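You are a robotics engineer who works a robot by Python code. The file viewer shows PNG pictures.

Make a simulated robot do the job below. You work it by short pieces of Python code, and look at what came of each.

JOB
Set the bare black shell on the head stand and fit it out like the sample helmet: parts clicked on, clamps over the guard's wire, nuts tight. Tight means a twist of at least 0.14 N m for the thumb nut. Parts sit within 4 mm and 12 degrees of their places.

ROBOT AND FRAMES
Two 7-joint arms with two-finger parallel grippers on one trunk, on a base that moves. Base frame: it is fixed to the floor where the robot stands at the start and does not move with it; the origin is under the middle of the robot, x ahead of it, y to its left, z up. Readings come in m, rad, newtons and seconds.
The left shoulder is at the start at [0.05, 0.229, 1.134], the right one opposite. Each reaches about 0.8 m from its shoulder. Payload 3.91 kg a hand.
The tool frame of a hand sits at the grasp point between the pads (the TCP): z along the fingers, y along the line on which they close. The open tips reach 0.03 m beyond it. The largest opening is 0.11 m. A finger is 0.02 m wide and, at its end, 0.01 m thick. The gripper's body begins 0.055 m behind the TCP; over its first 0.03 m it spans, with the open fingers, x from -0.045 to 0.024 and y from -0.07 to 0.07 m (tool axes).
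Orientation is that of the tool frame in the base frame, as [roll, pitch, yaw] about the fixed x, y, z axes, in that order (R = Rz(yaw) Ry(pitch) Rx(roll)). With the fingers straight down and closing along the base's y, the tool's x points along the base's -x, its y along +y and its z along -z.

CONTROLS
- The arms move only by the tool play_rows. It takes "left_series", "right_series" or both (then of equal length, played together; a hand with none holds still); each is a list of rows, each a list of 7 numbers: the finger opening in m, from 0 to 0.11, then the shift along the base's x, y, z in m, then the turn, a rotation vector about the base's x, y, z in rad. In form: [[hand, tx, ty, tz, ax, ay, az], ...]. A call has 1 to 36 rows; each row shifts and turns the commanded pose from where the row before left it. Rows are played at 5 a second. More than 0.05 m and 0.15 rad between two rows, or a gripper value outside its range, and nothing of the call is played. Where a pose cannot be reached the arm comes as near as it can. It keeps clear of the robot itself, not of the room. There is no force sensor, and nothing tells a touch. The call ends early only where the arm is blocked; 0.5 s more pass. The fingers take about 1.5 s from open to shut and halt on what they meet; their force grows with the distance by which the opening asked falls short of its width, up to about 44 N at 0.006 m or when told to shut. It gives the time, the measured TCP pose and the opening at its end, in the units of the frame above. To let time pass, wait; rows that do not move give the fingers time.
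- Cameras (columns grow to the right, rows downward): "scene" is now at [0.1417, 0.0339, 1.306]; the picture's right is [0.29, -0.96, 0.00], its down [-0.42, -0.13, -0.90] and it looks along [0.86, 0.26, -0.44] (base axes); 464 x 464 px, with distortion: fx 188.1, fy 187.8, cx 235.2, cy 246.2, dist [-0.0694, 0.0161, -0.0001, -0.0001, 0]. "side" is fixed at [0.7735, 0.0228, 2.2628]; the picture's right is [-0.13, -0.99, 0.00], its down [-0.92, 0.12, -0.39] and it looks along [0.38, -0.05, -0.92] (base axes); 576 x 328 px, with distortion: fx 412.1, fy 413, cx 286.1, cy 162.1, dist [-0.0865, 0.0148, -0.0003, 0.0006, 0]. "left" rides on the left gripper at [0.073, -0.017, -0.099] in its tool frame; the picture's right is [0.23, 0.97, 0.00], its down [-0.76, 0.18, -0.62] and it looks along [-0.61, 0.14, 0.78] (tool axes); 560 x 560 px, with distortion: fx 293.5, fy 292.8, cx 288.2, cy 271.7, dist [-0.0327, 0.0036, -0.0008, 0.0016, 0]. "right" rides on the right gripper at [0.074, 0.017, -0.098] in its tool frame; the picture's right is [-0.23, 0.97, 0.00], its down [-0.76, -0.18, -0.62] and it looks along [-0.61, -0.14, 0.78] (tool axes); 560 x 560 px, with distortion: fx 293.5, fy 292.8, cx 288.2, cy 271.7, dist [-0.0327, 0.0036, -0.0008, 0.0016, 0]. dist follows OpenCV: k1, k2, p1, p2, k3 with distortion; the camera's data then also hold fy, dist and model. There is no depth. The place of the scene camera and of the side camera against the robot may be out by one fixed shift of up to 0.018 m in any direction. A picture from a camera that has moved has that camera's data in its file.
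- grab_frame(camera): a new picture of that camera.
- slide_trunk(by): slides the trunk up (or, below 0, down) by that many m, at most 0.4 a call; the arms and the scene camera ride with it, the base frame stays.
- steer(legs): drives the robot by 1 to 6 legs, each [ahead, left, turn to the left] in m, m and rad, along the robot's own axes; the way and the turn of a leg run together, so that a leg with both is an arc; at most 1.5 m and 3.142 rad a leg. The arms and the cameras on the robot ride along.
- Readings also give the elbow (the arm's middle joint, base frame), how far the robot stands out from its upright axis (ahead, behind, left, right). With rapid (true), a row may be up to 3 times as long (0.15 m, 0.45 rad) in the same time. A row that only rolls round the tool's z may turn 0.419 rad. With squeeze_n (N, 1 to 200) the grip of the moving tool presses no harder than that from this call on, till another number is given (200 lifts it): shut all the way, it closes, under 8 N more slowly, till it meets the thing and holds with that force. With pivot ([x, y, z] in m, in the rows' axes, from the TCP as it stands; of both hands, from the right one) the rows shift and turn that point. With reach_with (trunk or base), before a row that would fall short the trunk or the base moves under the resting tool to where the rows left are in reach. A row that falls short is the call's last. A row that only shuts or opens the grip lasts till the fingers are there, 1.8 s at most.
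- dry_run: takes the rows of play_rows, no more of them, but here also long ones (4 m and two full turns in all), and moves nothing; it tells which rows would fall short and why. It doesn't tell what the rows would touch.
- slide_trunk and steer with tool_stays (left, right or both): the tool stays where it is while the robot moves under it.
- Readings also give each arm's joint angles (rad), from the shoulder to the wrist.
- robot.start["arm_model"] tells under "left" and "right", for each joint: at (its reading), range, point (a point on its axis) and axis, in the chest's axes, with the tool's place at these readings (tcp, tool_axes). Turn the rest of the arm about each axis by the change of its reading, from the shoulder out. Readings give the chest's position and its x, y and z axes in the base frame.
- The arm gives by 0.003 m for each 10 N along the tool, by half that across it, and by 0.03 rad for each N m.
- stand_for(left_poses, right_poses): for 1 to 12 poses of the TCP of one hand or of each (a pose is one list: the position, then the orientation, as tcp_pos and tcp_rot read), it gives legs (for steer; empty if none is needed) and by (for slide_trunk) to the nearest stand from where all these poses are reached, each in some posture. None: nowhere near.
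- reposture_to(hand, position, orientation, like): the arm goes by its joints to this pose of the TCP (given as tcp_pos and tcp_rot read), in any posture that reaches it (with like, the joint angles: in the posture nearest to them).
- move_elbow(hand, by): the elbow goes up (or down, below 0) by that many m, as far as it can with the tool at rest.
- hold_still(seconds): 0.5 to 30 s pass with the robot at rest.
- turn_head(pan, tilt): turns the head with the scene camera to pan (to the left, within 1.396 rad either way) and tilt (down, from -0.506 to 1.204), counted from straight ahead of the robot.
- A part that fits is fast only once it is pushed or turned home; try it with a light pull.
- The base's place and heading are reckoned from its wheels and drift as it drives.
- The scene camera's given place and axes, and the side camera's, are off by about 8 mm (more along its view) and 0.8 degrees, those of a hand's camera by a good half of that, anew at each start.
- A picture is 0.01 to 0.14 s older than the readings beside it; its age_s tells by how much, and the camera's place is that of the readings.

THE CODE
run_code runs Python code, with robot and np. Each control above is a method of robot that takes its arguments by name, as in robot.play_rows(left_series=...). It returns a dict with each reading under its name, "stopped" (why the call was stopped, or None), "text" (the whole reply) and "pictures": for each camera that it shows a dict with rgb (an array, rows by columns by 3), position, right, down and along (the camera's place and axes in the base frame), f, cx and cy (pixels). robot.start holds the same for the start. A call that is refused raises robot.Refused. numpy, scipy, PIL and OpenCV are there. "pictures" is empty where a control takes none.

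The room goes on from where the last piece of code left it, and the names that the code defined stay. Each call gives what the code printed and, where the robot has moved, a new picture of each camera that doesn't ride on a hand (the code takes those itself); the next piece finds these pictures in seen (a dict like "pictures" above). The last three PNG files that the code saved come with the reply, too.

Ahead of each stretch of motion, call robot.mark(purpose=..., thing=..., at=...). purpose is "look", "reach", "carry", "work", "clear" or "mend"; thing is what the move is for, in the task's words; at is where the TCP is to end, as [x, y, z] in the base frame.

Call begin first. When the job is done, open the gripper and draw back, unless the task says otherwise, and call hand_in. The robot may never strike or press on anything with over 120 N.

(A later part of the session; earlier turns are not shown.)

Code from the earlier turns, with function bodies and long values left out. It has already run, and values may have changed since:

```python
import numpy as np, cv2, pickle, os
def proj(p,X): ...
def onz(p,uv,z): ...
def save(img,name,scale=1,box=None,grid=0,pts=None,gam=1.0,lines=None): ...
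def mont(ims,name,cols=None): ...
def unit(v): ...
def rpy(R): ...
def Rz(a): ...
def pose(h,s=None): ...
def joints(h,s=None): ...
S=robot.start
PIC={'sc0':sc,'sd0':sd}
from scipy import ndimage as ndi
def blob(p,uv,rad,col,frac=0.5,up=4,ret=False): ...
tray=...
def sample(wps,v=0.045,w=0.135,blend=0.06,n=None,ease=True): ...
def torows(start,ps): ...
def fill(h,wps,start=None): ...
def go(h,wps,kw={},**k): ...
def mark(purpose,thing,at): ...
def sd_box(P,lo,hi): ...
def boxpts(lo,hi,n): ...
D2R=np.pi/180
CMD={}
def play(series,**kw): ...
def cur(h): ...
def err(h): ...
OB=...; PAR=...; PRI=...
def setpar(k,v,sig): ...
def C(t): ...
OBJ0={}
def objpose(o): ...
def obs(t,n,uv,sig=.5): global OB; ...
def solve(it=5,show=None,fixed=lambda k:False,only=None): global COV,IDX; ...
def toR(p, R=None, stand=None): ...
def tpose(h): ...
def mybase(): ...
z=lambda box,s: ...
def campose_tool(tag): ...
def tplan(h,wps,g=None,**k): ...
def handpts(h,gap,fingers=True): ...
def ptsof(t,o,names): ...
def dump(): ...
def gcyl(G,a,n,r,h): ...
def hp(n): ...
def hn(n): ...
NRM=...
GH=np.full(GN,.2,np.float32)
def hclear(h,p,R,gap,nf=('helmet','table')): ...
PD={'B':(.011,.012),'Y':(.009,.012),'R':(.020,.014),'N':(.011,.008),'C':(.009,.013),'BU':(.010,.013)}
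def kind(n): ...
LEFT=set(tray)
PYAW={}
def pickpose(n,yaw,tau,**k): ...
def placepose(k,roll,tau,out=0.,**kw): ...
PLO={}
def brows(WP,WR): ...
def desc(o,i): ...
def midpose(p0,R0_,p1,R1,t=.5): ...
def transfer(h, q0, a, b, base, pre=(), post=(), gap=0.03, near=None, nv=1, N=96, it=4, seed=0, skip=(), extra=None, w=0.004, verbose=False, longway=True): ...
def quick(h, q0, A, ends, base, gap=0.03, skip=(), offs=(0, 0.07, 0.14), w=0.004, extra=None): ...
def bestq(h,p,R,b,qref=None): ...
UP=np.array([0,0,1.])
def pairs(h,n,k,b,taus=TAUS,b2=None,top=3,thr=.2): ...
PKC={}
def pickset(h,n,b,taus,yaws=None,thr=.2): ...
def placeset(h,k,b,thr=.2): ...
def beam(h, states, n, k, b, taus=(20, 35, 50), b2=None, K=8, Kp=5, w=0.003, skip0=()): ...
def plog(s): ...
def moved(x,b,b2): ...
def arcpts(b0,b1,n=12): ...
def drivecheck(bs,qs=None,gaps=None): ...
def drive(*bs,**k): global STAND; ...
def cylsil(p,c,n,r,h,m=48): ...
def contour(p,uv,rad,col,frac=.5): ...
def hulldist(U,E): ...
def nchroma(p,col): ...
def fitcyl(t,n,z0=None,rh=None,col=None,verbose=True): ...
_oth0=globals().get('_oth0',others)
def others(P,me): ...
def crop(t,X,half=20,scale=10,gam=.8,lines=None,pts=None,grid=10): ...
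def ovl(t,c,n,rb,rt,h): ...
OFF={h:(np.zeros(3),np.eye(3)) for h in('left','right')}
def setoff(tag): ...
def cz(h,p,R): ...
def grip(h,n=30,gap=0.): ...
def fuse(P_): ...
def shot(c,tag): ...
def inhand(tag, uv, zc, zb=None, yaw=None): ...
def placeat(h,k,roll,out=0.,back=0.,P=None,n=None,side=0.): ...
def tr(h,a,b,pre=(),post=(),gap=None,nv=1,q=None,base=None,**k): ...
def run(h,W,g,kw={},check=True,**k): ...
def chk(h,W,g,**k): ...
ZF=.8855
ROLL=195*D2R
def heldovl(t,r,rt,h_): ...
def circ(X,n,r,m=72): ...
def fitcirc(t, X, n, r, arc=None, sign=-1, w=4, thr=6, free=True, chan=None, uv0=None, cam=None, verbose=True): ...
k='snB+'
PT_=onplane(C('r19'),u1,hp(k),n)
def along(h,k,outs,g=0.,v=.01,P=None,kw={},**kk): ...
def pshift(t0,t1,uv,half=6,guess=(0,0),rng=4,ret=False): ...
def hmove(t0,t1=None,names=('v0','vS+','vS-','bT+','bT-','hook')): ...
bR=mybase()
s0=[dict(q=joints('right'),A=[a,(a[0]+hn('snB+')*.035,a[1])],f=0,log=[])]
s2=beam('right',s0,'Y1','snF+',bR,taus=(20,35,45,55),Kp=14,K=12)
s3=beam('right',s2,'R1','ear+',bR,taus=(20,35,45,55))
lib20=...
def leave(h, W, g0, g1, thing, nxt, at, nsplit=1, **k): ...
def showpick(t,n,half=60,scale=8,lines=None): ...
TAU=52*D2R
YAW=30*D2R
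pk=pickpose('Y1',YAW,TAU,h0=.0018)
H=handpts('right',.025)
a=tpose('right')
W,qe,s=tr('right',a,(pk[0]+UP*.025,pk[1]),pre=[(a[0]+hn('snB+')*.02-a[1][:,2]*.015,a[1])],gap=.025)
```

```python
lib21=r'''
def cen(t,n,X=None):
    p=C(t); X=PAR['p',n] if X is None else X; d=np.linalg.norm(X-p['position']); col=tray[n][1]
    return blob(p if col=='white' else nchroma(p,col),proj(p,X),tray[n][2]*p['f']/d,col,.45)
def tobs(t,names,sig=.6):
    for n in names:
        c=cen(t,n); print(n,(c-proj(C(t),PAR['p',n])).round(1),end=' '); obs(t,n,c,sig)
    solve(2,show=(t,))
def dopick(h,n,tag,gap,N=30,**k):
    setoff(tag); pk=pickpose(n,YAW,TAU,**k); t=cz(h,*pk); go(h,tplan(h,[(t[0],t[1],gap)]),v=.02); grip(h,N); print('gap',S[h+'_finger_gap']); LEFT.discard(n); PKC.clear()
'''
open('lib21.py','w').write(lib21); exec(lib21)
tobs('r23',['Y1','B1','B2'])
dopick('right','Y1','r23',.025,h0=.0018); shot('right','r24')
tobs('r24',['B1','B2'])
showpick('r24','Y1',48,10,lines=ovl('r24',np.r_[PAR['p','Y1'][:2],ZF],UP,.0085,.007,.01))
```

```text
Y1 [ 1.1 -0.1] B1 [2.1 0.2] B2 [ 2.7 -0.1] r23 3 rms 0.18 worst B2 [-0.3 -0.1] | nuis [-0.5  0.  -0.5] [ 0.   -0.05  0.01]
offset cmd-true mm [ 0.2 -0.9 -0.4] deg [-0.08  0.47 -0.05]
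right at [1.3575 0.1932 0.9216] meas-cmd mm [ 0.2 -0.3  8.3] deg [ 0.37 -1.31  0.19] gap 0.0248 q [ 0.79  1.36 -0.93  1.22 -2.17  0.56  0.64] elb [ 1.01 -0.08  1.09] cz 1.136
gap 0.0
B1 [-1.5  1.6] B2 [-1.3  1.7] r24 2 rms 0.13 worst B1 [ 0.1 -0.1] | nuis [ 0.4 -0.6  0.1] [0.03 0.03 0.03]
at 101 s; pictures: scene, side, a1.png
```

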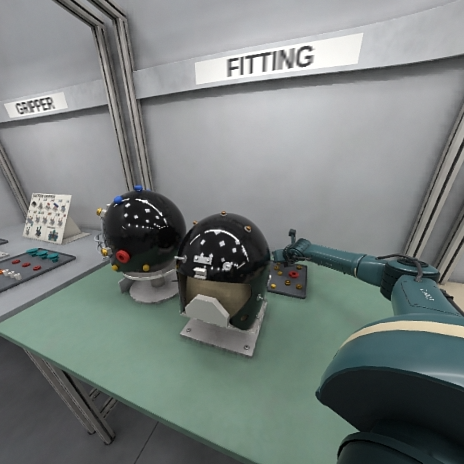

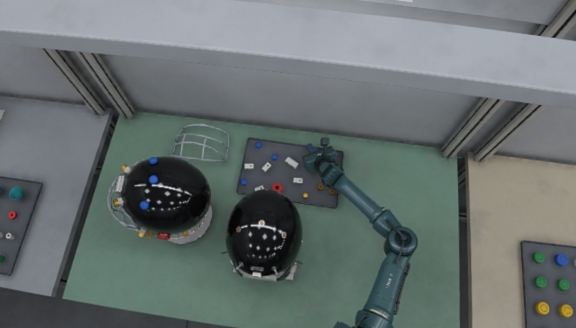

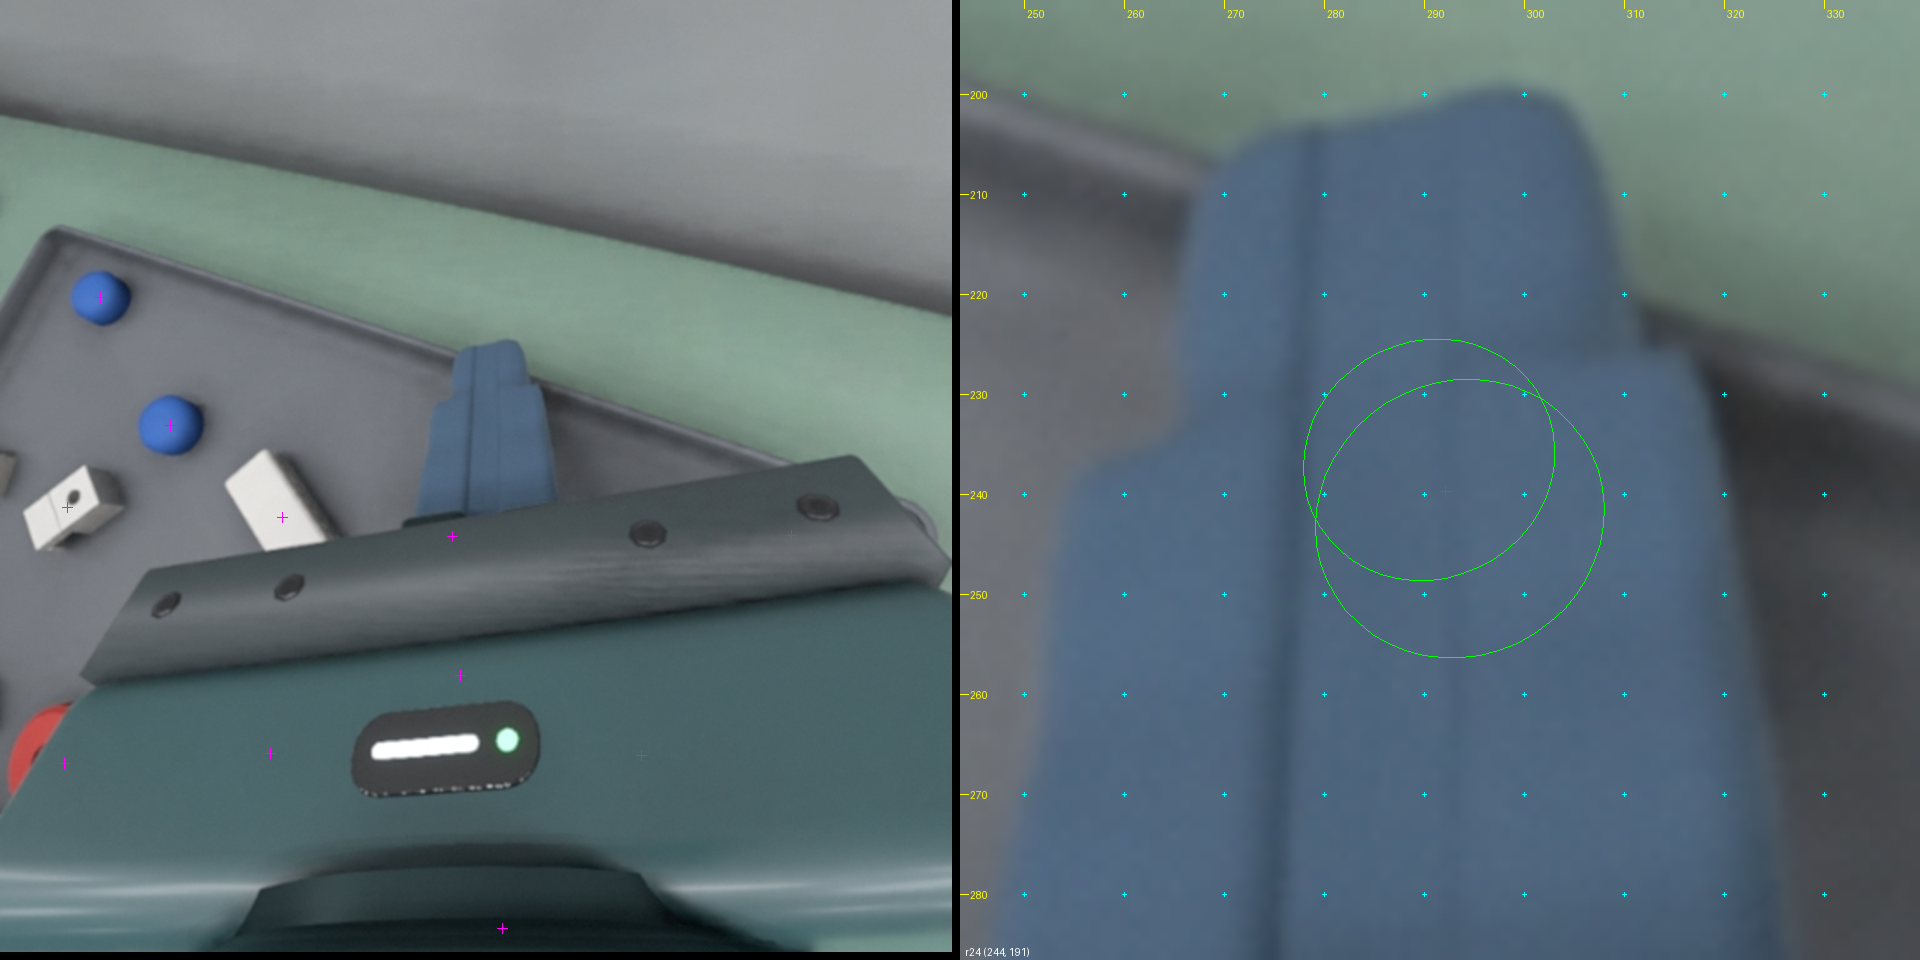

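```python
LEFT.add('Y1'); err('right'); shot('scene','sc22'); shot('side','sd16')
p,R=campose_tool('r24'); print('cap in tool',(R.T@(np.r_[PAR['p','Y1'][:2],ZF]-p)*1e3).round(1),'low corner z',(p+R@[-.01,0,.03])[2])
# rim: bright ridge along the far edge
def ridge(t,vs,w=9):
    p=C(t); g=p['rgb'].astype(float); out=[]
    for v in vs:
        a=proj(p,[1.383,v,.89]); d=unit(proj(p,[1.384,v,.89])-a); s=np.arange(-25,25,.25); q=a+np.outer(s,d)
        if q.min()<2 or q.max()>557: continue
        gr=ndi.map_coordinates(g[...,1]-g[...,2],[q[:,1],q[:,0]],order=1); j=ndi.gaussian_filter1d(gr,4,order=1).argmax()
        if 4<gr[min(j+12,len(s)-1)]-gr[max(j-12,0)]<25 and abs(gr[max(j-12,0)]+5)<7: out.append((v,q[j]))
    return out
for t in('r16','r17','r18','r23','r24'):
    o=ridge(t,np.arange(.12,.45,.03)); print(t,C(t)['position'].round(3),[(round(v,2),round(onz(C(t),q,.89)[0],4),round(onz(C(t),q,.895)[0],4)) for v,q in o][:6])
mont([crop('sc22',PAR['p','Y1'],30,14),crop('sd16',PAR['p','Y1'],30,14),save(PIC['r19'],None,5,(0,0,168,168))],'a1.png')
```

```text
right at [1.3573 0.1932 0.9207] meas-cmd mm [ 0.1 -0.2  7.4] deg [ 0.59 -1.2  -0.11] gap 0.0 q [ 0.78  1.36 -0.93  1.22 -2.18  0.56  0.65] elb [ 1.01 -0.08  1.09] cz 1.1358
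cap in tool [-17.9  -1.7  34.6] low corner z 0.8945353559525556
r16 [1.176 0.081 1.142] [(np.float64(0.12), np.float64(1.3801), np.float64(1.376)), (np.float64(0.15), np.float64(1.3813), np.float64(1.3772)), (np.float64(0.18), np.float64(1.382), np.float64(1.3779)), (np.float64(0.21), np.float64(1.3827), np.float64(1.3786)), (np.float64(0.24), np.float64(1.3841), np.float64(1.38)), (np.float64(0.27), np.float64(1.3844), np.float64(1.3802))]
r17 [1.336 0.151 1.072] [(np.float64(0.12), np.float64(1.3772), np.float64(1.3761)), (np.float64(0.15), np.float64(1.3776), np.float64(1.3765)), (np.float64(0.21), np.float64(1.3793), np.float64(1.3781)), (np.float64(0.24), np.float64(1.3805), np.float64(1.3792)), (np.float64(0.27), np.float64(1.3809), np.float64(1.3797)), (np.float64(0.3), np.float64(1.3817), np.float64(1.3805))]
r18 [1.332 0.152 1.045] [(np.float64(0.12), np.float64(1.377), np.float64(1.3756)), (np.float64(0.15), np.float64(1.378), np.float64(1.3765)), (np.float64(0.18), np.float64(1.3789), np.float64(1.3774)), (np.float64(0.21), np.float64(1.3799), np.float64(1.3784)), (np.float64(0.24), np.float64(1.3804), np.float64(1.3788)), (np.float64(0.27), np.float64(1.3815), np.float64(1.3799))]
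r23 [1.323 0.184 1.064] [(np.float64(0.12), np.float64(1.3895), np.float64(1.3876)), (np.float64(0.15), np.float64(1.3779), np.float64(1.3764)), (np.float64(0.18), np.float64(1.3788), np.float64(1.3772)), (np.float64(0.24), np.float64(1.3807), np.float64(1.379)), (np.float64(0.3), np.float64(1.3823), np.float64(1.3806)), (np.float64(0.33), np.float64(1.383), np.float64(1.3813))]
r24 [1.324 0.181 1.045] [(np.float64(0.12), np.float64(1.3844), np.float64(1.3825)), (np.float64(0.15), np.float64(1.3781), np.float64(1.3763)), (np.float64(0.18), np.float64(1.3787), np.float64(1.3769)), (np.float64(0.21), np.float64(1.3798), np.float64(1.378)), (np.float64(0.27), np.float64(1.3812), np.float64(1.3794)), (np.float64(0.3), np.float64(1.382), np.float64(1.3801))]
at 101 s; pictures: none, as the robot has not moved
```

```python
p=C('r16'); f=z((50,10),3.6); E={}
for nm,L in dict(far=[(1200,311),(800,131),(560,26)],left=[(400,22),(250,203),(60,437)],near=[(70,478),(300,664),(570,880)],right=[(1155,845),(1330,610),(1430,470)]).items():
    E[nm]=np.array([onz(p,f(*xy),.896) for xy in L]); print(nm,E[nm][:,:2].round(4).tolist())
TRY=-.026
Q=Rz(TRY); lim={k:(v@Q).mean(0) for k,v in E.items()}; print(lim)
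lo=np.array([lim['near'][0],lim['right'][1],.87]); hi=np.array([lim['far'][0],lim['left'][1],.8965]); print(lo,hi)
def others(P,me):
    X=P@Rz(TRY); rim=np.maximum(sd_box(X,lo_T,hi_T),-sd_box(X,lo_T+[.004,.004,-.1],hi_T+[-.004,-.004,.1]))
    return np.minimum(_oth0(P,me),rim)
lo_T,hi_T=lo,hi
def finepts(h,gap):
    P=[handpts(h,gap,False)]
    for s in(1,-1):
        f=boxpts([-.01,gap/2,-.01],[.01,gap/2+.0115,.03],(9,3,17)); f[:,1]+=np.where((f[:,2]<.014)&(f[:,1]>gap/2+.008),.005,0); f[:,1]*=s; P.append(np.c_[f,np.zeros(len(f))])
    return np.concatenate(P+[handpts(h,gap)])
def oclear(h,n,pk,gap): H=finepts(h,gap); return (others(pk[0]+H[:,:3]@pk[1].T,n)-H[:,3]).min()
def pickopts(n,h,taus,yaws):
    out=[]; gap=2*PD[kind(n)][0]+.008
    for tau in taus:
        for yaw in(yaws if n not in PYAW else[PYAW[n],PYAW[n]+np.pi]):
            p,R=pickpose(n,yaw,tau*D2R,h0=.002)
            if oclear(h,n,(p,R),gap)>.0015:
                c=min(hclear(h,p,R,gap).values())
                if c>.003: out.append((tau,yaw,p,R,c))
    return out
for tau in(45,52,58):
    print(tau,[(y,[round(oclear('right','Y1',pickpose('Y1',y*D2R,tau*D2R,h0=.0018,s=s),.025)*1e3,1) for s in(0,.002)]) for y in(-10,0,5,10,15,30)])
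PKC.clear(); a=tpose('right')
s0=[dict(q=joints('right'),A=[a,(a[0]+UP*.025,a[1])],f=0,log=[])]
for s in beam('right',s0,'Y1','snF+',mybase(),taus=(35,45,55,63),Kp=14,K=4): plog(s)
```

```text
far [[1.3742, 0.1692], [1.3748, 0.3022], [1.3753, 0.4008]]
left [[1.3543, 0.4576], [1.2751, 0.459], [1.1764, 0.4612]]
near [[1.1676, 0.4461], [1.1637, 0.3278], [1.1601, 0.2173]]
right [[1.2475, 0.1006], [1.3183, 0.0984], [1.3616, 0.0979]]
{'far': array([1.3668, 0.3263, 0.896 ]), 'left': array([1.2562, 0.4921, 0.896 ]), 'near': array([1.1548, 0.3606, 0.896 ]), 'right': array([1.3061, 0.133 , 0.896 ])}
[1.1548 0.133  0.87  ] [1.3668 0.4921 0.8965]
45 [(-10, [np.float64(-1.7), np.float64(-1.6)]), (0, [np.float64(-2.0), np.float64(-1.9)]), (5, [np.float64(-2.0), np.float64(-1.7)]), (10, [np.float64(-1.8), np.float64(-1.9)]), (15, [np.float64(-1.6), np.float64(-1.4)]), (30, [np.float64(-1.4), np.float64(-1.3)])]
52 [(-10, [np.float64(-1.9), np.float64(-1.7)]), (0, [np.float64(-1.6), np.float64(-1.2)]), (5, [np.float64(-1.8), np.float64(-1.7)]), (10, [np.float64(-1.9), np.float64(-1.8)]), (15, [np.float64(-1.6), np.float64(-1.7)]), (30, [np.float64(-1.8), np.float64(-1.8)])]
58 [(-10, [np.float64(-1.8), np.float64(-1.9)]), (0, [np.float64(-1.0), np.float64(-0.3)]), (5, [np.float64(-1.8), np.float64(-1.1)]), (10, [np.float64(-1.7), np.float64(-2.0)]), (15, [np.float64(-1.7), np.float64(-1.8)]), (30, [np.float64(-1.8), np.float64(-1.8)])]
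at 101 s; pictures: none, as the robot has not moved
```

```python
lo_T=np.array([1.153,.131,.87]); hi_T=np.array([1.3730,.494,.8962])
def others(P,me):
    X=P@Rz(TRY); rim=np.maximum(sd_box(X,lo_T,hi_T),-sd_box(X,lo_T+[.003,.003,-.1],hi_T+[-.003,-.003,.1]))
    return np.minimum(_oth0(P,me),rim)
for tau in(45,52,58):
    print(tau,[(y,[float(round(oclear('right','Y1',pickpose('Y1',y*D2R,tau*D2R,h0=.0018,s=s),.025)*1e3,1)) for s in(0,.002)]) for y in(-10,0,5,10,15,30)])
b=mybase(); a=tpose('right')
for tau in(50,56):
  for yaw in(0,4):
    pk=pickpose('Y1',yaw*D2R,tau*D2R,h0=.0018,s=.0015); r=quick('right',joints('right'),[a,(a[0]+UP*.02,a[1])],[[(pk[0]+UP*.02,pk[1]),pk]],b,.025,offs=(0,))[0]; print(tau,yaw,r[3])
    rolls=(105,120,135); E=[placepose('snF+',x*D2R,tau*D2R) for x in rolls]
    for x,y in zip(rolls,quick('right',r[2],[pk,(pk[0]+UP*.04,pk[1])],[[(P+hn('snF+')*.04,Q),(P,Q)] for P,Q in E],b,.017)): print('    ',x,y[3])
```

```text
45 [(-10, [-0.1, 0.5]), (0, [1.4, 1.7]), (5, [-0.1, 1.3]), (10, [-0.9, -0.1]), (15, [-1.1, -0.8]), (30, [-1.3, -1.5])]
52 [(-10, [1.0, 1.7]), (0, [2.5, 3.0]), (5, [1.0, 2.5]), (10, [0.0, 1.0]), (15, [-1.0, 0.0]), (30, [-1.3, -1.3])]
58 [(-10, [1.7, 2.7]), (0, [3.6, 4.3]), (5, [1.7, 3.5]), (10, [0.9, 1.7]), (15, [-0.4, 0.9]), (30, [-1.3, -1.2])]
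50 0 m 0.80 arm 2.32 self 8.56 body 4.95 fing 4.84 err 1.19 rows 5 q [ 0.9   1.16 -0.91  1.19 -2.62  1.1   1.22]
     105 m 0.11 arm 1.93 self 8.57 body 1.88 fing 0.82 err 1.12 rows 25 q [ 0.42  1.96 -1.26  2.1   0.49  1.    1.9 ]
     120 m 0.62 arm 1.83 self 8.40 body 1.62 fing 0.77 err 1.43 rows 24 q [ 0.77  2.04 -1.42  2.21  0.22  0.75  2.04]
     135 m 0.47 arm 1.66 self 7.99 body 1.37 fing 0.73 err 1.47 rows 23 q [ 0.96  2.12 -1.45  2.34 -0.15  0.53  2.28]
50 4 m 0.94 arm 2.57 self 8.67 body 4.95 fing 4.84 err 1.32 rows 4 q [ 0.88  1.2  -0.91  1.22 -2.58  1.03  1.17]
     105 m 0.24 arm 2.11 self 8.66 body 1.91 fing 0.82 err 1.34 rows 26 q [ 0.47  1.96 -1.29  2.1   0.47  1.    1.92]
     120 m 0.78 arm 1.98 self 8.40 body 1.66 fing 0.77 err 1.45 rows 24 q [ 0.8   2.04 -1.44  2.21  0.19  0.74  2.06]
     135 m 0.47 arm 1.83 self 7.99 body 1.42 fing 0.73 err 1.47 rows 23 q [ 0.97  2.12 -1.46  2.34 -0.17  0.53  2.3 ]
56 0 m 0.34 arm 1.88 self 8.60 body 3.76 fing 4.82 err 1.29 rows 5 q [ 0.84  1.18 -0.92  1.25 -2.76  1.07  1.35]
     105 m 0.25 arm 1.17 self 8.57 body 1.30 fing 0.90 err 1.47 rows 25 q [ 0.69  1.91 -1.38  2.04  0.24  1.02  2.15]
     120 m 0.48 arm 1.64 self 8.49 body 2.46 fing 2.11 err 1.43 rows 24 q [ 0.73  2.01 -1.32  2.16  0.09  0.82  2.19]
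     135 m 0.49 arm 0.86 self 8.12 body 0.72 fing 0.79 err 1.46 rows 23 q [ 0.87  2.09 -1.32  2.29 -0.24  0.62  2.41]
56 4 m 0.45 arm 2.17 self 8.72 body 3.76 fing 4.84 err 1.29 rows 4 q [ 0.82  1.21 -0.92  1.28 -2.73  1.    1.32]
     105 m 0.14 arm 1.89 self 8.76 body 2.89 fing 2.12 err 1.46 rows 26 q [ 0.72  1.9  -1.4   2.04  0.23  1.02  2.16]
     120 m 0.62 arm 1.86 self 8.50 body 2.70 fing 2.11 err 1.45 rows 24 q [ 0.77  2.01 -1.35  2.16  0.06  0.81  2.22]
     135 m 0.59 arm 1.05 self 8.13 body 0.87 fing 0.79 err 1.47 rows 23 q [ 0.9   2.09 -1.34  2.29 -0.27  0.62  2.44]
at 101 s; pictures: none, as the robot has not moved
```

```python
def dopick(h,n,tag,gap,N=30,**k):
    setoff(tag); pk=pickpose(n,YAW,TAU,**k); t=cz(h,*pk); go(h,tplan(h,[(t[0],t[1],gap)]),v=.02); dz=pose(h)[0][2]-CMD[h][0][2]+OFF[h][0][2]
    if dz>.0042: print('HELD UP by %.1f mm: not gripping'%(dz*1e3)); return False
    grip(h,N); print('gap',S[h+'_finger_gap']); LEFT.discard(n); PKC.clear(); return True
TAU=50*D2R; YAW=1*D2R; pk=pickpose('Y1',YAW,TAU,h0=.0018,s=.002); a=tpose('right')
mark('mend','yellow snap cap',toR(pk[0]))
run('right',[a,(a[0]+UP*.022,a[1]),(pk[0]+UP*.02,pk[1])],[0.,.025],kw=dict(squeeze_n=200),blend=.01); shot('right','r25')
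tobs('r25',['B1','B2'])
p=C('r25'); RT_=Rz(TRY); rimL=[proj(p,[RT_@[x,y,.896] for y in np.linspace(.15,.45,20)]) for x in(1.373,1.370)]
showpick('r25','Y1',48,10,lines=ovl('r25',np.r_[PAR['p','Y1'][:2],ZF],UP,.0085,.007,.01)+rimL)
```

```text
right at [1.3526 0.2029 0.9342] meas-cmd mm [-0.7  0.3 -0. ] deg [ 0.23 -0.6   0.2 ] gap 0.0251 q [ 0.96  1.19 -0.95  1.22 -2.59  1.1   1.2 ] elb [ 1.02 -0.03  1.07] cz 1.1341
B1 [-0.   0.5] B2 [ 2.  -3.1] r25 2 rms 1.54 worst B2 [-1.   1.6] | nuis [-0.3  0.5 -0.2] [-0.03  0.01  0.05]
at 103 s; pictures: scene, side, a1.png
```

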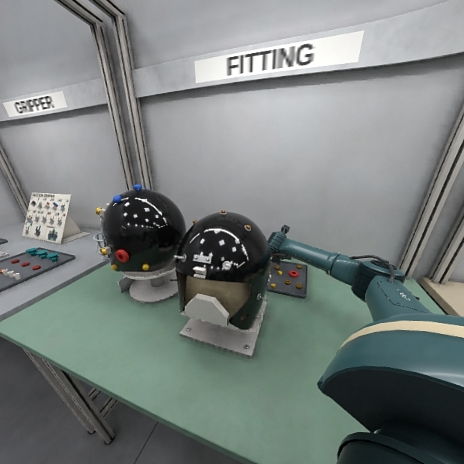

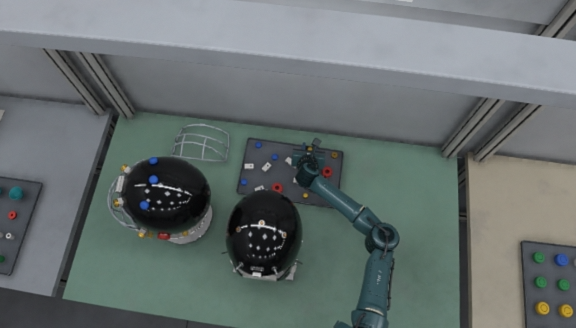

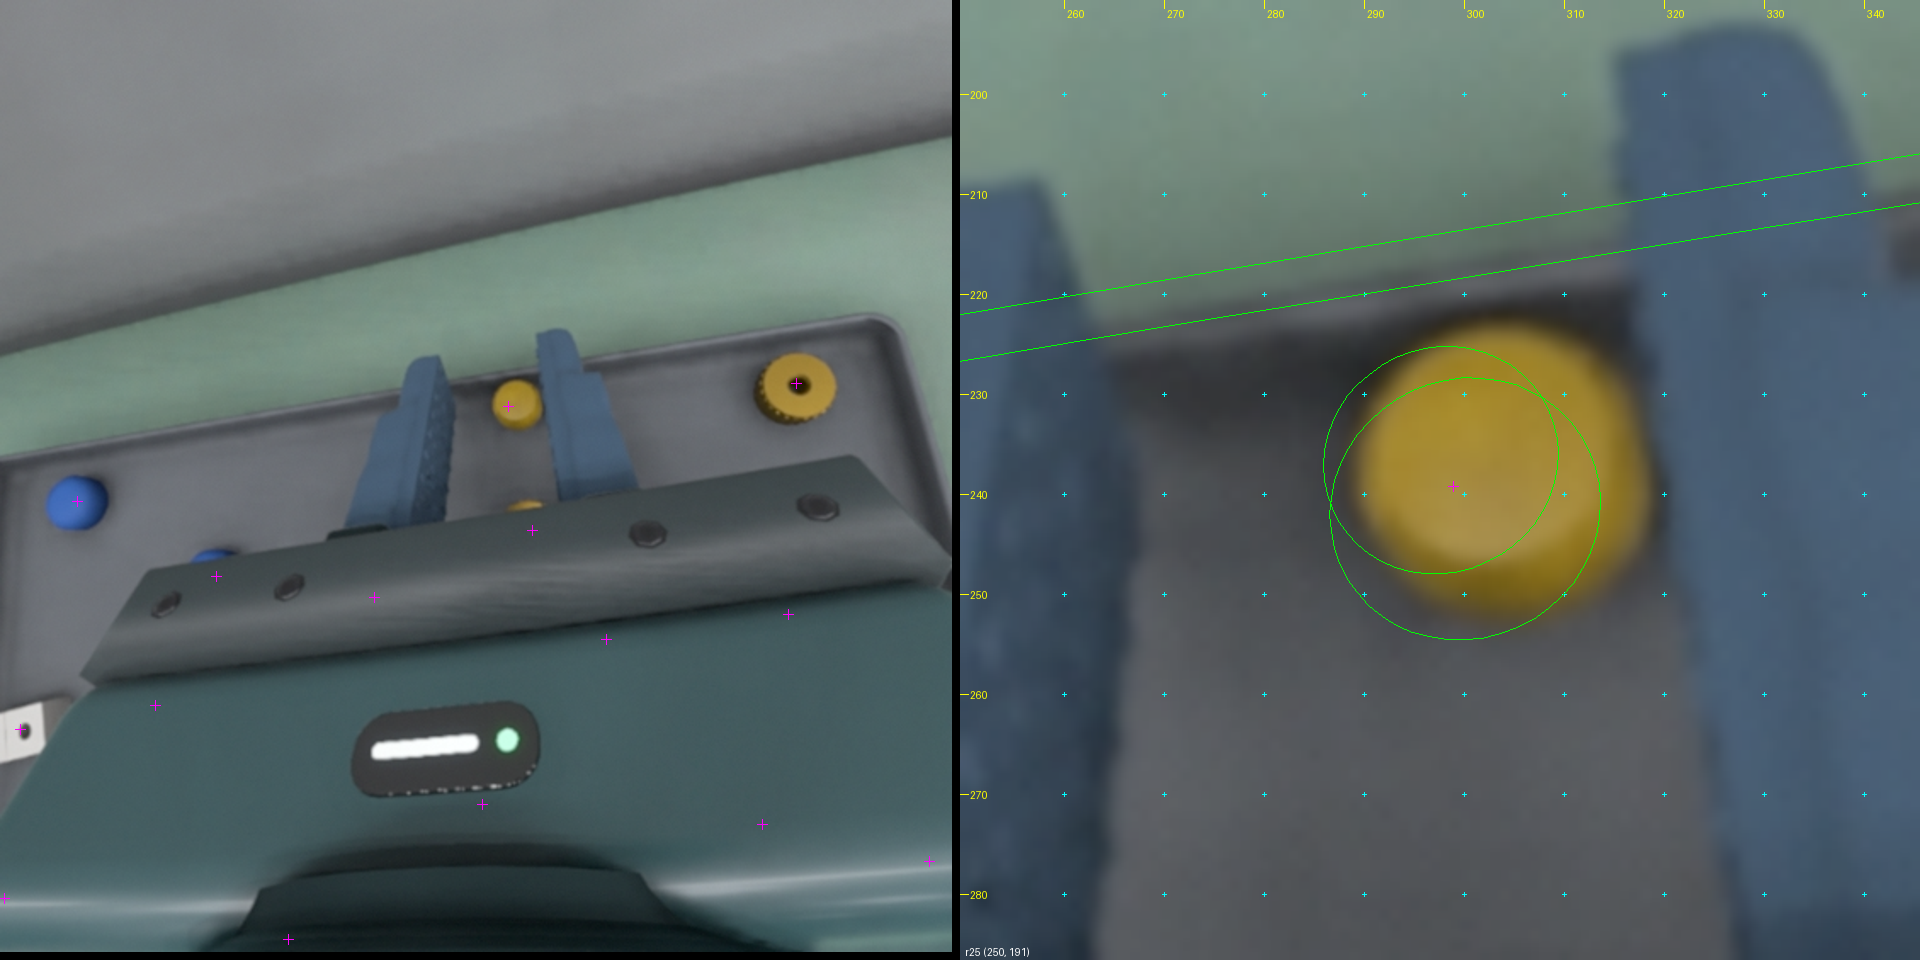

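```python
def unobs(t,n): OB[:]=[o for o in OB if not(o[0]==t and o[1]==n)]
def retire(n):
    m=n+'_%d'%len([k for k in PAR if k[0]=='p']); PAR['p',m]=PAR['p',n].copy(); PRI['p',m]=PRI['p',n]; OB[:]=[(o[0],m,o[2],o[3]) if o[1]==n else o for o in OB]
unobs('r25','B2'); retire('Y1'); tobs('r25',['B1','N1'])
X=onz(C('r25'),(303.8,237.3),.8905); print((X-PAR['p','Y1'])*1e3); PAR['p','Y1']=X
print('rim inner edge ahead of axis mm',(onz(C('r25'),(301,220.8),.896)-X)*1e3)
ok=dopick('right','Y1','r25',.025,h0=.002,s=.002); shot('right','r26'); tobs('r26',['B1','N1'])
showpick('r26','Y1',48,10,lines=ovl('r26',np.r_[PAR['p','Y1'][:2],ZF],UP,.0085,.007,.01))
```

```text
B1 [-0.6  0.9] N1 [-0.7  2.8] r25 2 rms 0.08 worst N1 [ 0.  -0.1] | nuis [ 0.1 -0.3 -0.2] [ 0.02  0.01 -0.02]
[ 1.5872 -3.7996  0.4308]
rim inner edge ahead of axis mm [ 8.6013 -0.2199  5.5   ]
offset cmd-true mm [-0.4 -0.1  0.5] deg [-0.19  0.62 -0.12]
right at [1.3564 0.1982 0.9154] meas-cmd mm [ 2.1 -0.5  0.5] deg [ 0.19 -0.53  0.23] gap 0.0251 q [ 0.93  1.18 -0.95  1.18 -2.59  1.06  1.2 ] elb [ 1.02 -0.03  1.06] cz 1.1341
gap 0.016
B1 [3.7 1.1] N1 [-0.4  2.5] r26 2 rms 0.22 worst B1 [-0.3 -0. ] | nuis [-0.5 -0.7 -1.1] [ 0.03 -0.06 -0.01]
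at 104 s; pictures: scene, side, a1.png
```

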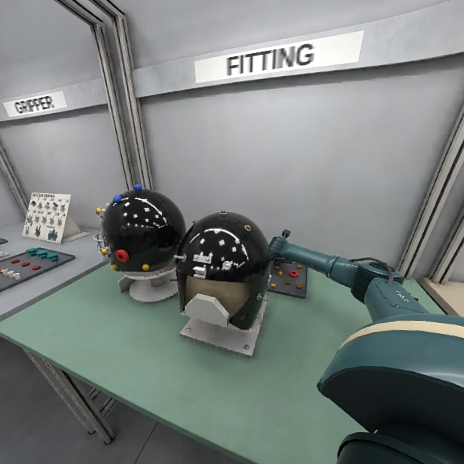

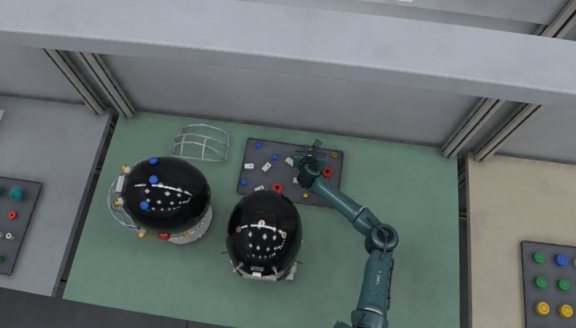

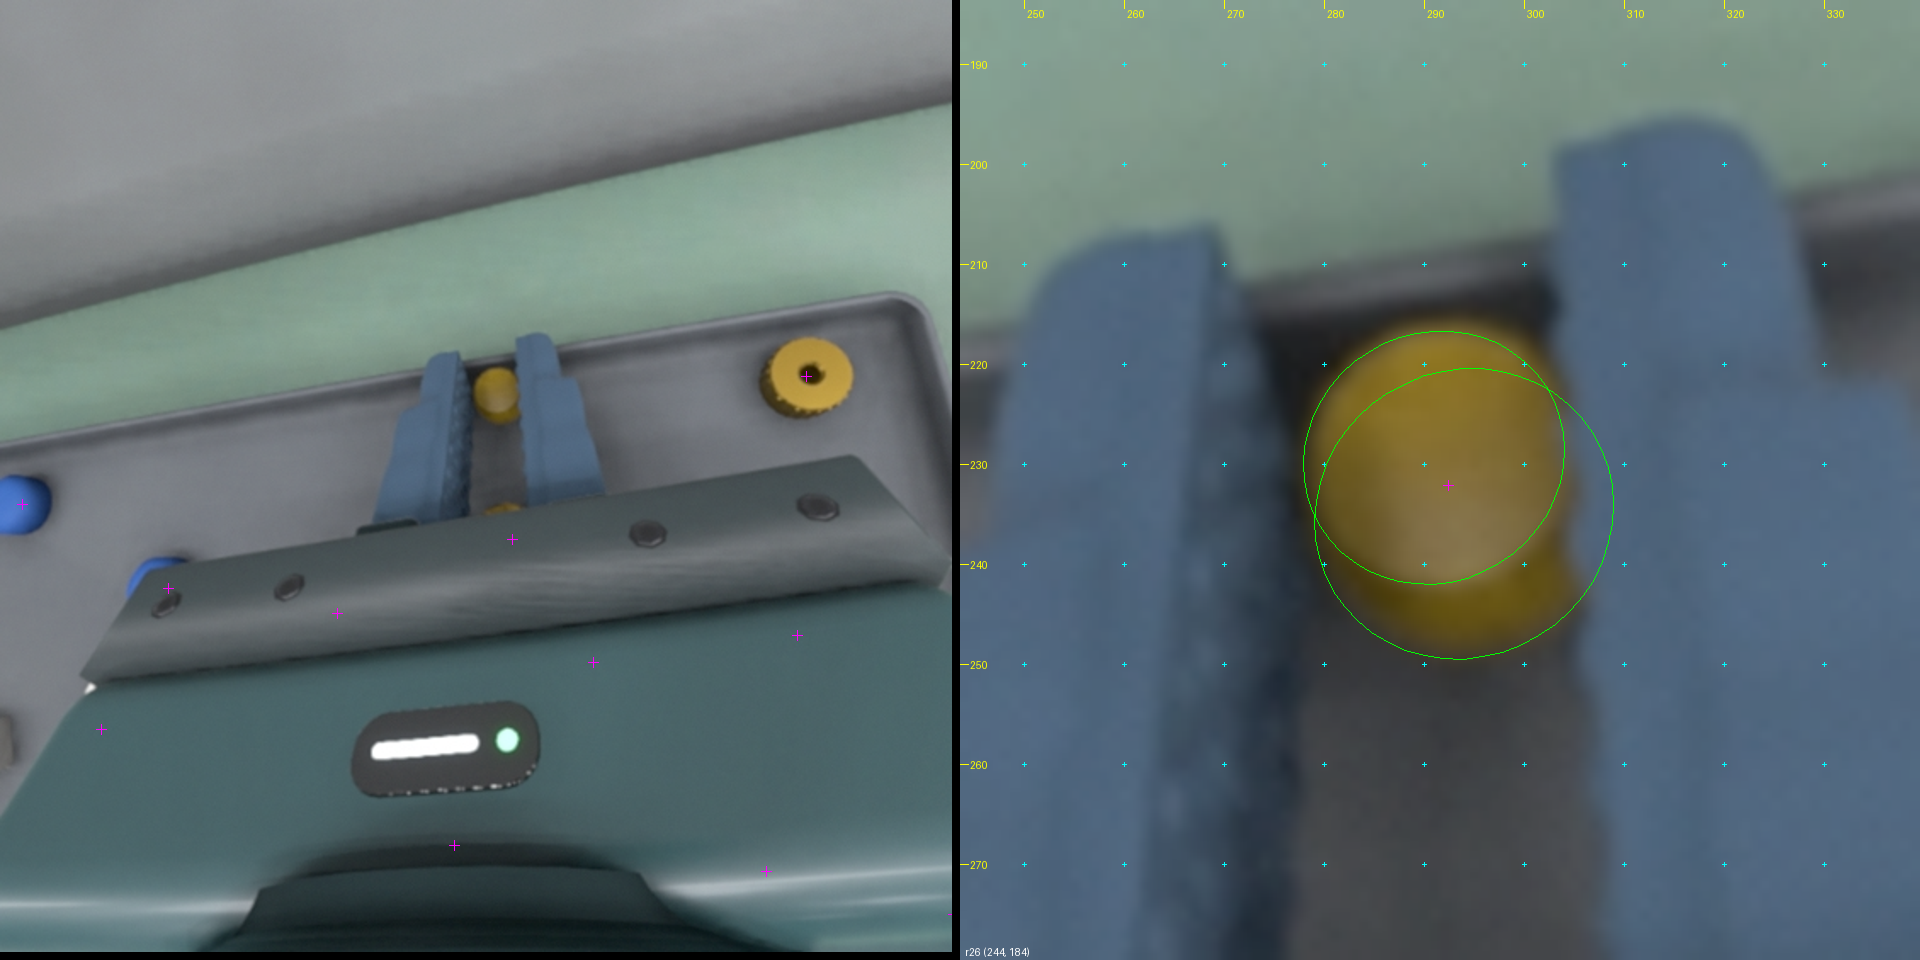

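```python
unobs('r26','B1'); solve(2,show=('r26',))
inhand('r26',(291.7,228.8),ZF+.010)
def plancarry(h,k,rolls,out=.016,back=.02,lift=(0,0,.04),gap=None,pre2=(.045,.04),nv=1,**kw):
    a=tpose(h); PL={}
    for roll in rolls:
        hv=placeat(h,k,roll*D2R,out,back); pre=placeat(h,k,roll*D2R,*pre2); g=S[h+'_finger_gap']
        c=hclear(h,*placeat(h,k,roll*D2R),g+.01); kk=min(c,key=c.get); print(roll,kk,'%.3f'%c[kk],end=' ')
        PL[roll]=tr(h,a,hv,pre=[(a[0]+lift,a[1])],post=[pre],gap=g,nv=nv,**kw)
    return PL
k='snF+'; PL=plancarry('right',k,(105,112,120),lift=(-.004,0,.04))
```

```text
r26 1 rms 0.16 worst N1 [ 0.  -0.2] | nuis [ 0.1 -0.7 -0.2] [ 0.03  0.01 -0.02]
part in tool mm [-11.2   0.4  31.8] axis [ 0.764  0.    -0.645]
105 helmet 0.022 1.00 m 1.00 arm 2.23 self 8.69 body 2.50 fing 2.10 err 1.50 rows 25 q [ 1.01  1.99 -1.68  2.06  0.21  1.01  2.17]
112 helmet 0.023 1.00 m 1.00 arm 2.23 self 8.51 body 2.77 fing 1.34 err 1.49 rows 25 q [ 0.87  2.04 -1.54  2.11  0.22  0.94  2.11]
120 helmet 0.025 1.00 m 1.00 arm 1.99 self 8.24 body 2.15 fing 1.74 err 1.49 rows 24 q [ 0.98  2.1  -1.55  2.18  0.06  0.83  2.19]
at 104 s; pictures: none, as the robot has not moved
```

```python
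def showplace(t,k,r,rt,h_,names=None,half=48,scale=10,c=(290,215),lines=()):
    names=names or[n+s for n in('snB','snF','ear','bS','bT','vS') for s in k[-1:].replace('0','+').replace('p','+')]+['v0','bump','hook']
    mont([save(PIC[t],None,1.7,gam=.6,pts=ptsof(t,'H',names)),crop(t,c,half,scale,.6,pts=ptsof(t,'H',[k]),lines=heldovl(t,r,rt,h_)+[L for L in lines if L is not None])],'a1.png')
ROLL=112*D2R; W=PL[112][0]; chk('right',W,0.017)
mark('carry','yellow snap cap',toR(placeat('right',k,ROLL)[0]))
run('right',W,0.); shot('right','r27')
u1,L1=fitcirc('r27',hp(k),hn(k),.008,arc=(50,220))
showplace('r27',k,.0085,.007,.01,lines=[L1])
```

```text
right 26 rows margin 0.30 (j5) err 0.000 0.00 clear 0.056 self 0.138 hand 0.022 helmet row 25 q [ 0.9   2.04 -1.55  2.11  0.2   0.94  2.12]
right at [0.9565 0.1599 0.988 ] meas-cmd mm [-2.2 -1.2  0.9] deg [-0.23 -0.26  0.44] gap 0.016 q [ 0.88  2.04 -1.53  2.11  0.2   0.94  2.13] elb [ 0.91 -0.21  1.21] cz 1.1338
r27 shift [ 0.7 -4. ] r 8.3 n 34 med 0.06
at 110 s; pictures: scene, side, a1.png
```

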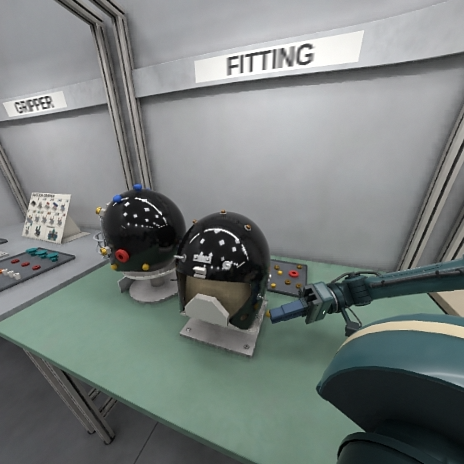

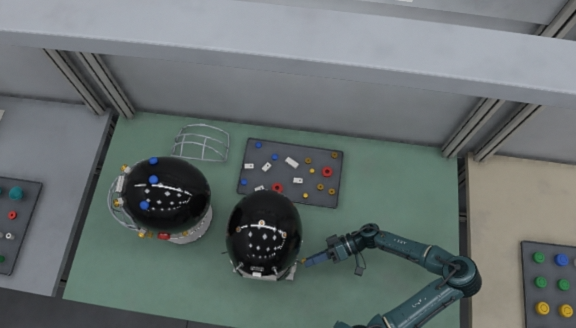

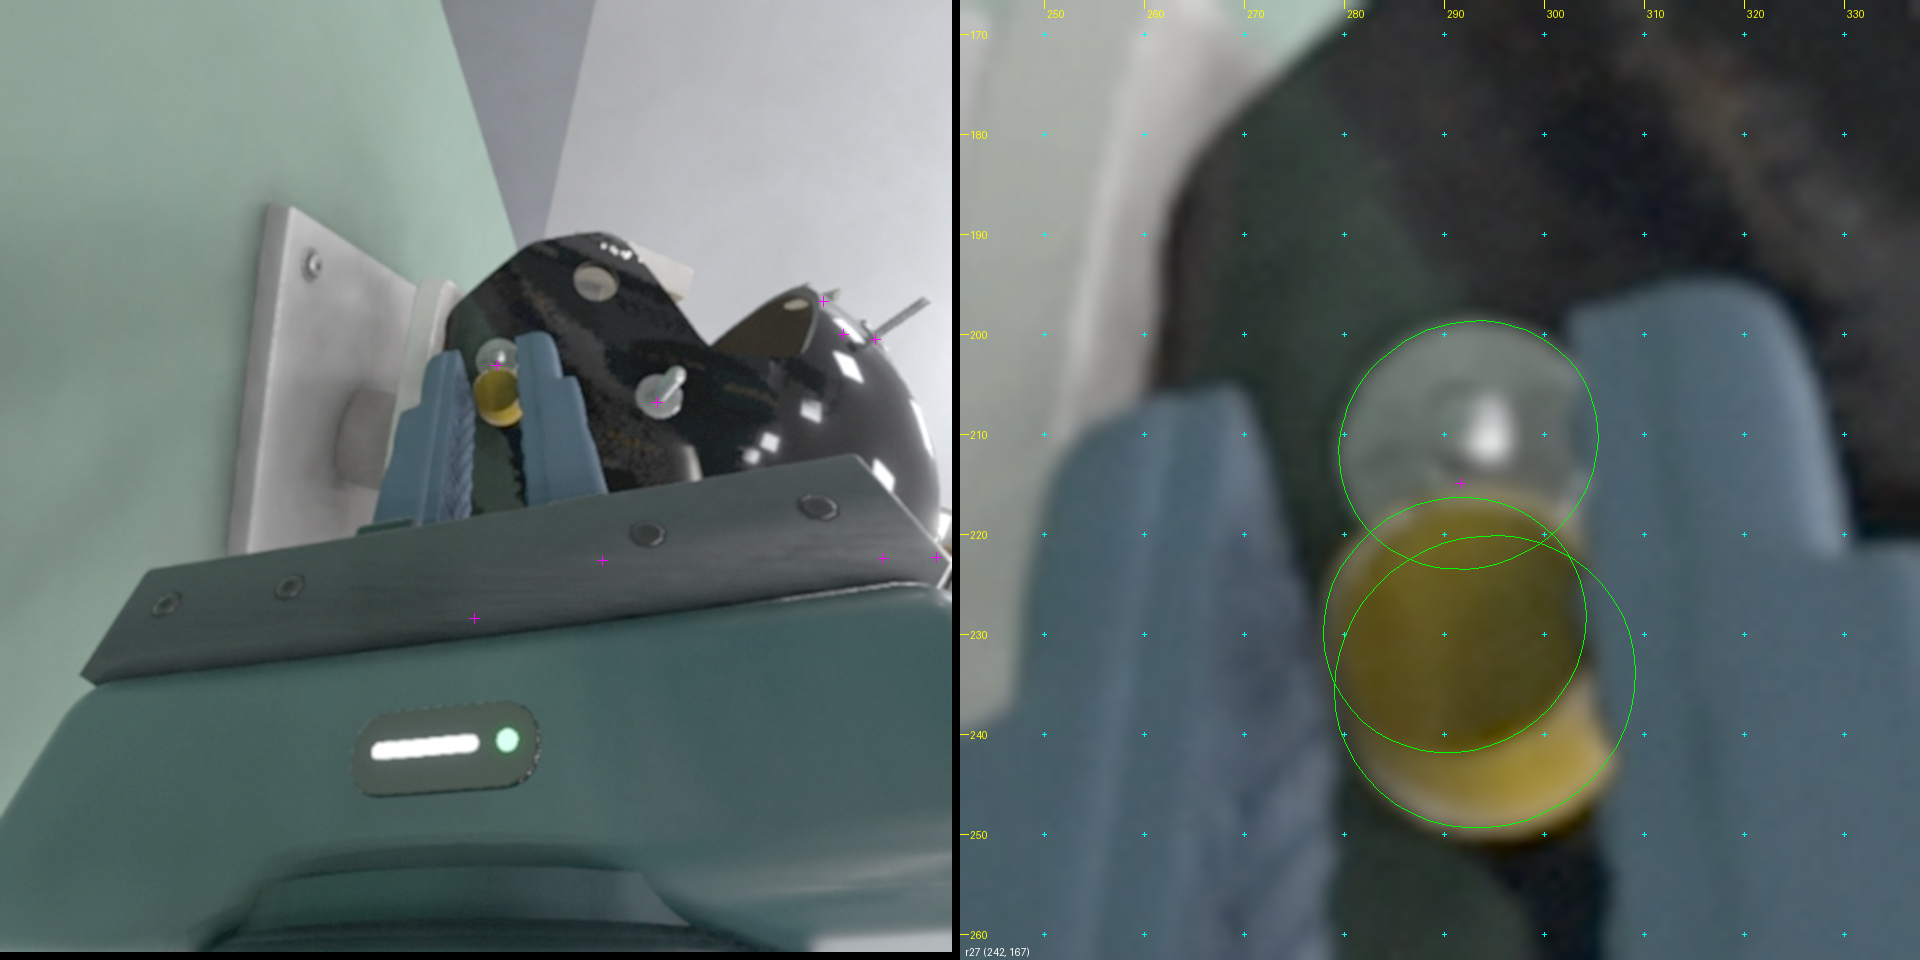

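```python
lib22=r'''
def newH(sig=(.0015,.0015,.0005,.004,.004,.012)):
    m='H%d_'%len(OBJ0); OBJ0[m]=OBJ0['H']; PAR['obj',m]=PAR['obj','H'].copy(); PRI['obj',m]=PRI['obj','H']
    OB[:]=[(o[0],m+o[1][1:],o[2],o[3]) if o[1].startswith('H:') else o for o in OB]; setpar(('obj','H'),PAR['obj','H'].copy(),sig)
def hpose():
    t,R=objpose('H'); print('H',t.round(4),np.degrees(rpy(R)).round(2))
'''
open('lib22.py','w').write(lib22); exec(lib22)
hpose(); newH()
u2,L2=fitcirc('r27',hp('bS+'),hn('bS+'),.008,arc=(100,380),uv0=(387.5,232.5))
mont([crop('r27',hp('bS+'),30,12,.6,[L2],pts=ptsof('r27','H',['bS+','bSt+'])),crop('r27',(515,190),45,8,.8,pts=ptsof('r27','H',['bT+','bTt+','hook','bump'])),crop('r27',(350,165),30,12,.6,pts=ptsof('r27','H',['slotS+','jaw+']))],'a1.png')
print(proj(C('r27'),hp(k)+hn(k)*.005)-proj(C('r27'),hp(k)))
```

```text
H [0.9949 0.3266 1.0748] [  -0.03    0.07 -179.18]
r27 shift [ 0.9 -3.9] r 8.3 n 56 med 0.20
[-1.3413 -3.0038]
at 110 s; pictures: none, as the robot has not moved
```

View /workdir/runs/start0/a1.png

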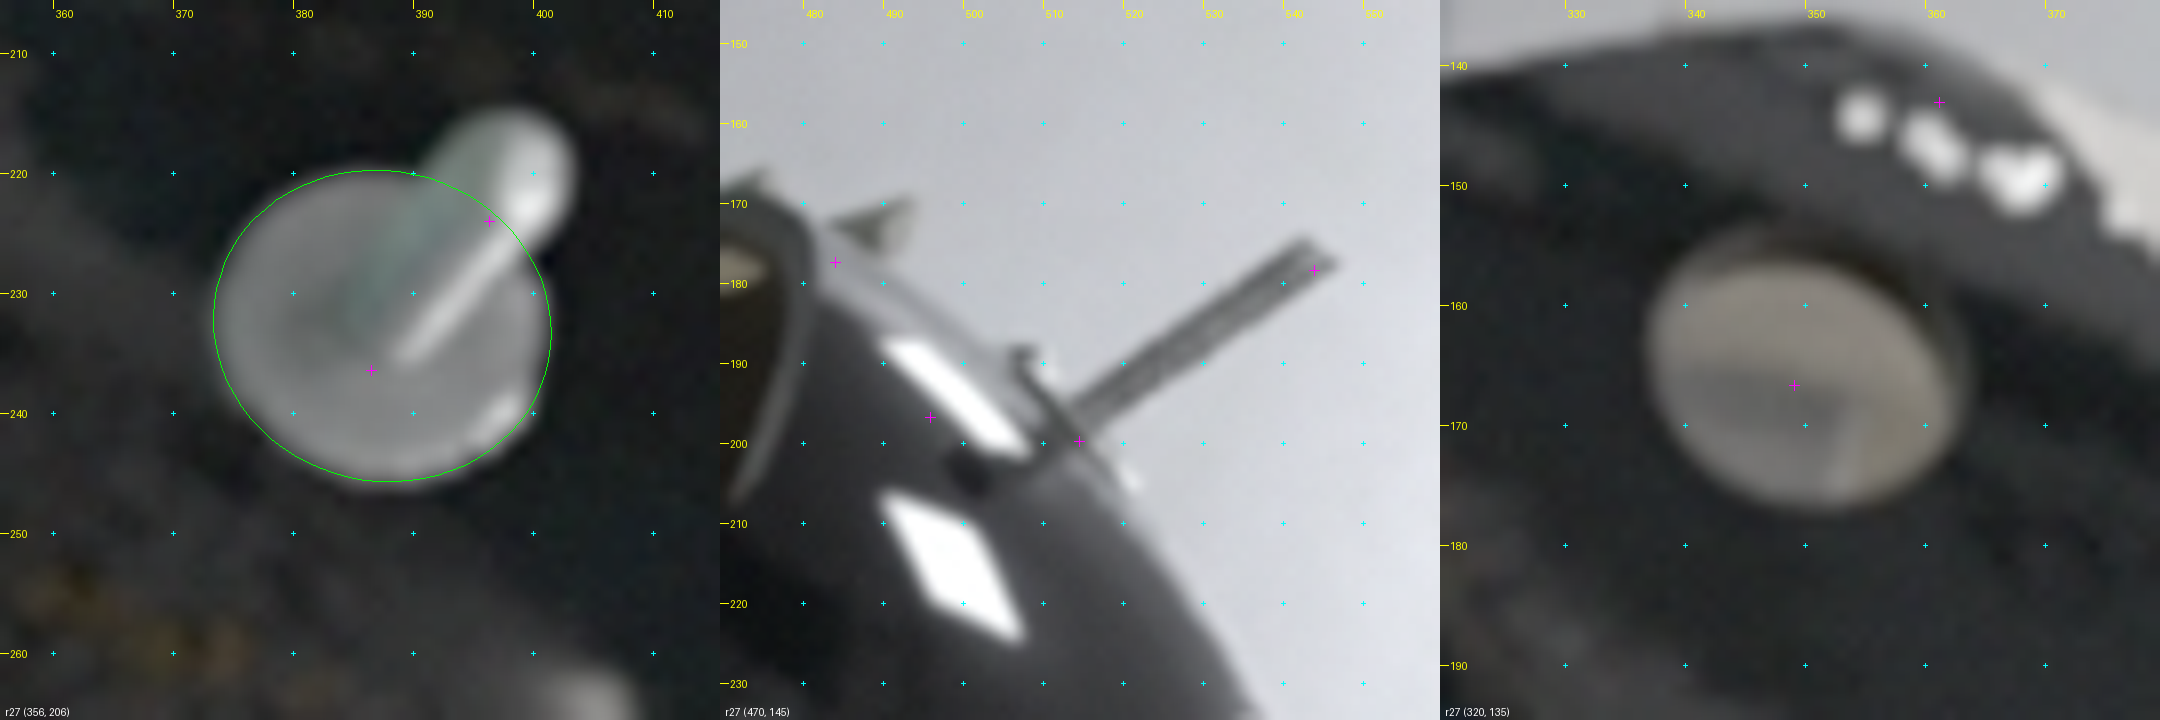

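```python
obs('r27','H:snF+',u1,.4); obs('r27','H:bS+',u2,.4); obs('r27','H:bSt+',(398,220.2),.6); obs('r27','H:bTt+',(544.8,176),.6); obs('r27','H:bT+',(514,197.3),.8); obs('r27','H:slotS+',(350,165),1.)
solve(3,show=('r27',)); hpose()
ims=[]
def stretch(t,uv,half,scale,lo,hi,lines=None,pts=None):
    p=dict(C(t)); p['rgb']=np.clip((p['rgb'].astype(float)-lo)/(hi-lo)*255,0,255).astype(np.uint8); box=(int(uv[0])-half,int(uv[1])-half,int(uv[0])+half,int(uv[1])+half); return save(p,None,scale,box,grid=10,lines=lines,pts=pts)
ims.append(stretch('r27',u1,20,14,30,130,pts=[u1,u1+proj(C('r27'),hp(k)+hn(k)*.004)-proj(C('r27'),hp(k))]))
for t in('r19','r21'):
    uu,L=fitcirc(t,hp(k),hn(k),.0083,arc=(45,315),free=False); ims.append(stretch(t,uu,20,14,0,170,[L],pts=[uu,uu+proj(C(t),hp(k)+hn(k)*.004)-proj(C(t),hp(k))]))
mont(ims,'a2.png')
for n_ in('snF','snB','bS','bT','v0','vS'): print(n_,unit(PAR['m',n_+'t']-PAR['m',n_]).round(3),round(np.linalg.norm(PAR['m',n_+'t']-PAR['m',n_])*1e3,1),unit(NRM[n_]).round(3),(PAR['m',n_]*1e3).round(1))
# all pictures that see the washer
for t in PIC:
    if t[0] in'lr' and 'stand' in PIC[t]:
        o=[x for x in OB if x[0]==t and ':snF' in x[1]]
        if o: print(t,[x[1] for x in o],end='; ')
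```

```text
r27 6 rms 0.48 worst H:slotS+ [ 0.1 -0.9] | nuis [-0.   0.3  0.1] [-0.02  0.01  0.  ]
H [0.9941 0.3265 1.0748] [   0.01    0.03 -179.48]
r19 shift [-0.8 -0.1] r 8.3 n 45 med 0.23
r21 shift [-3.4 -0.9] r 8.3 n 42 med 0.37
snF [ 0.301  0.939 -0.164] 4.4 [ 0.332  0.936 -0.121] [ 60.4  98.9 -96. ]
snB [-0.458  0.812 -0.362] 4.7 [-0.37   0.829 -0.42 ] [-48.   87.3 -84.5]
bS [ 0.37   0.929 -0.012] 20.6 [ 0.39  0.92 -0.05] [ 59.5 101.7 -36.4]
bT [0.768 0.453 0.454] 21.2 [0.775 0.45  0.445] [104.4  45.6  57.7]
v0 [ 0.059 -0.     0.998] 3.8 [0. 0. 1.] [ -0.    0.  125.8]
vS [0.15  0.578 0.802] 4.1 [0.14  0.59  0.795] [ 19.3  61.8 103.5]
l9 ['H0:snF+', 'H0:snFt+']; r3 ['H0:snF-', 'H0:snFt-']; l10 ['H0:snF+', 'H0:snFt+']; r4 ['H0:snF-', 'H0:snFt-']; l12 ['H1:snF+', 'H1:snFt+']; r6 ['H1:snF-', 'H1:snFt-']; l15 ['H2:snF+']; r9 ['H2:snF-']; l16 ['H3:snF+']; r10 ['H3:snF-']; l18 ['H4:snF+']; r12 ['H4:snF-', 'H4:snFt-']; l19 ['H5:snF+']; r13 ['H5:snF-']; r19 ['H13_:snF+', 'H13_:snFt+']; r27 ['H:snF+'];
at 110 s; pictures: a2.png
```

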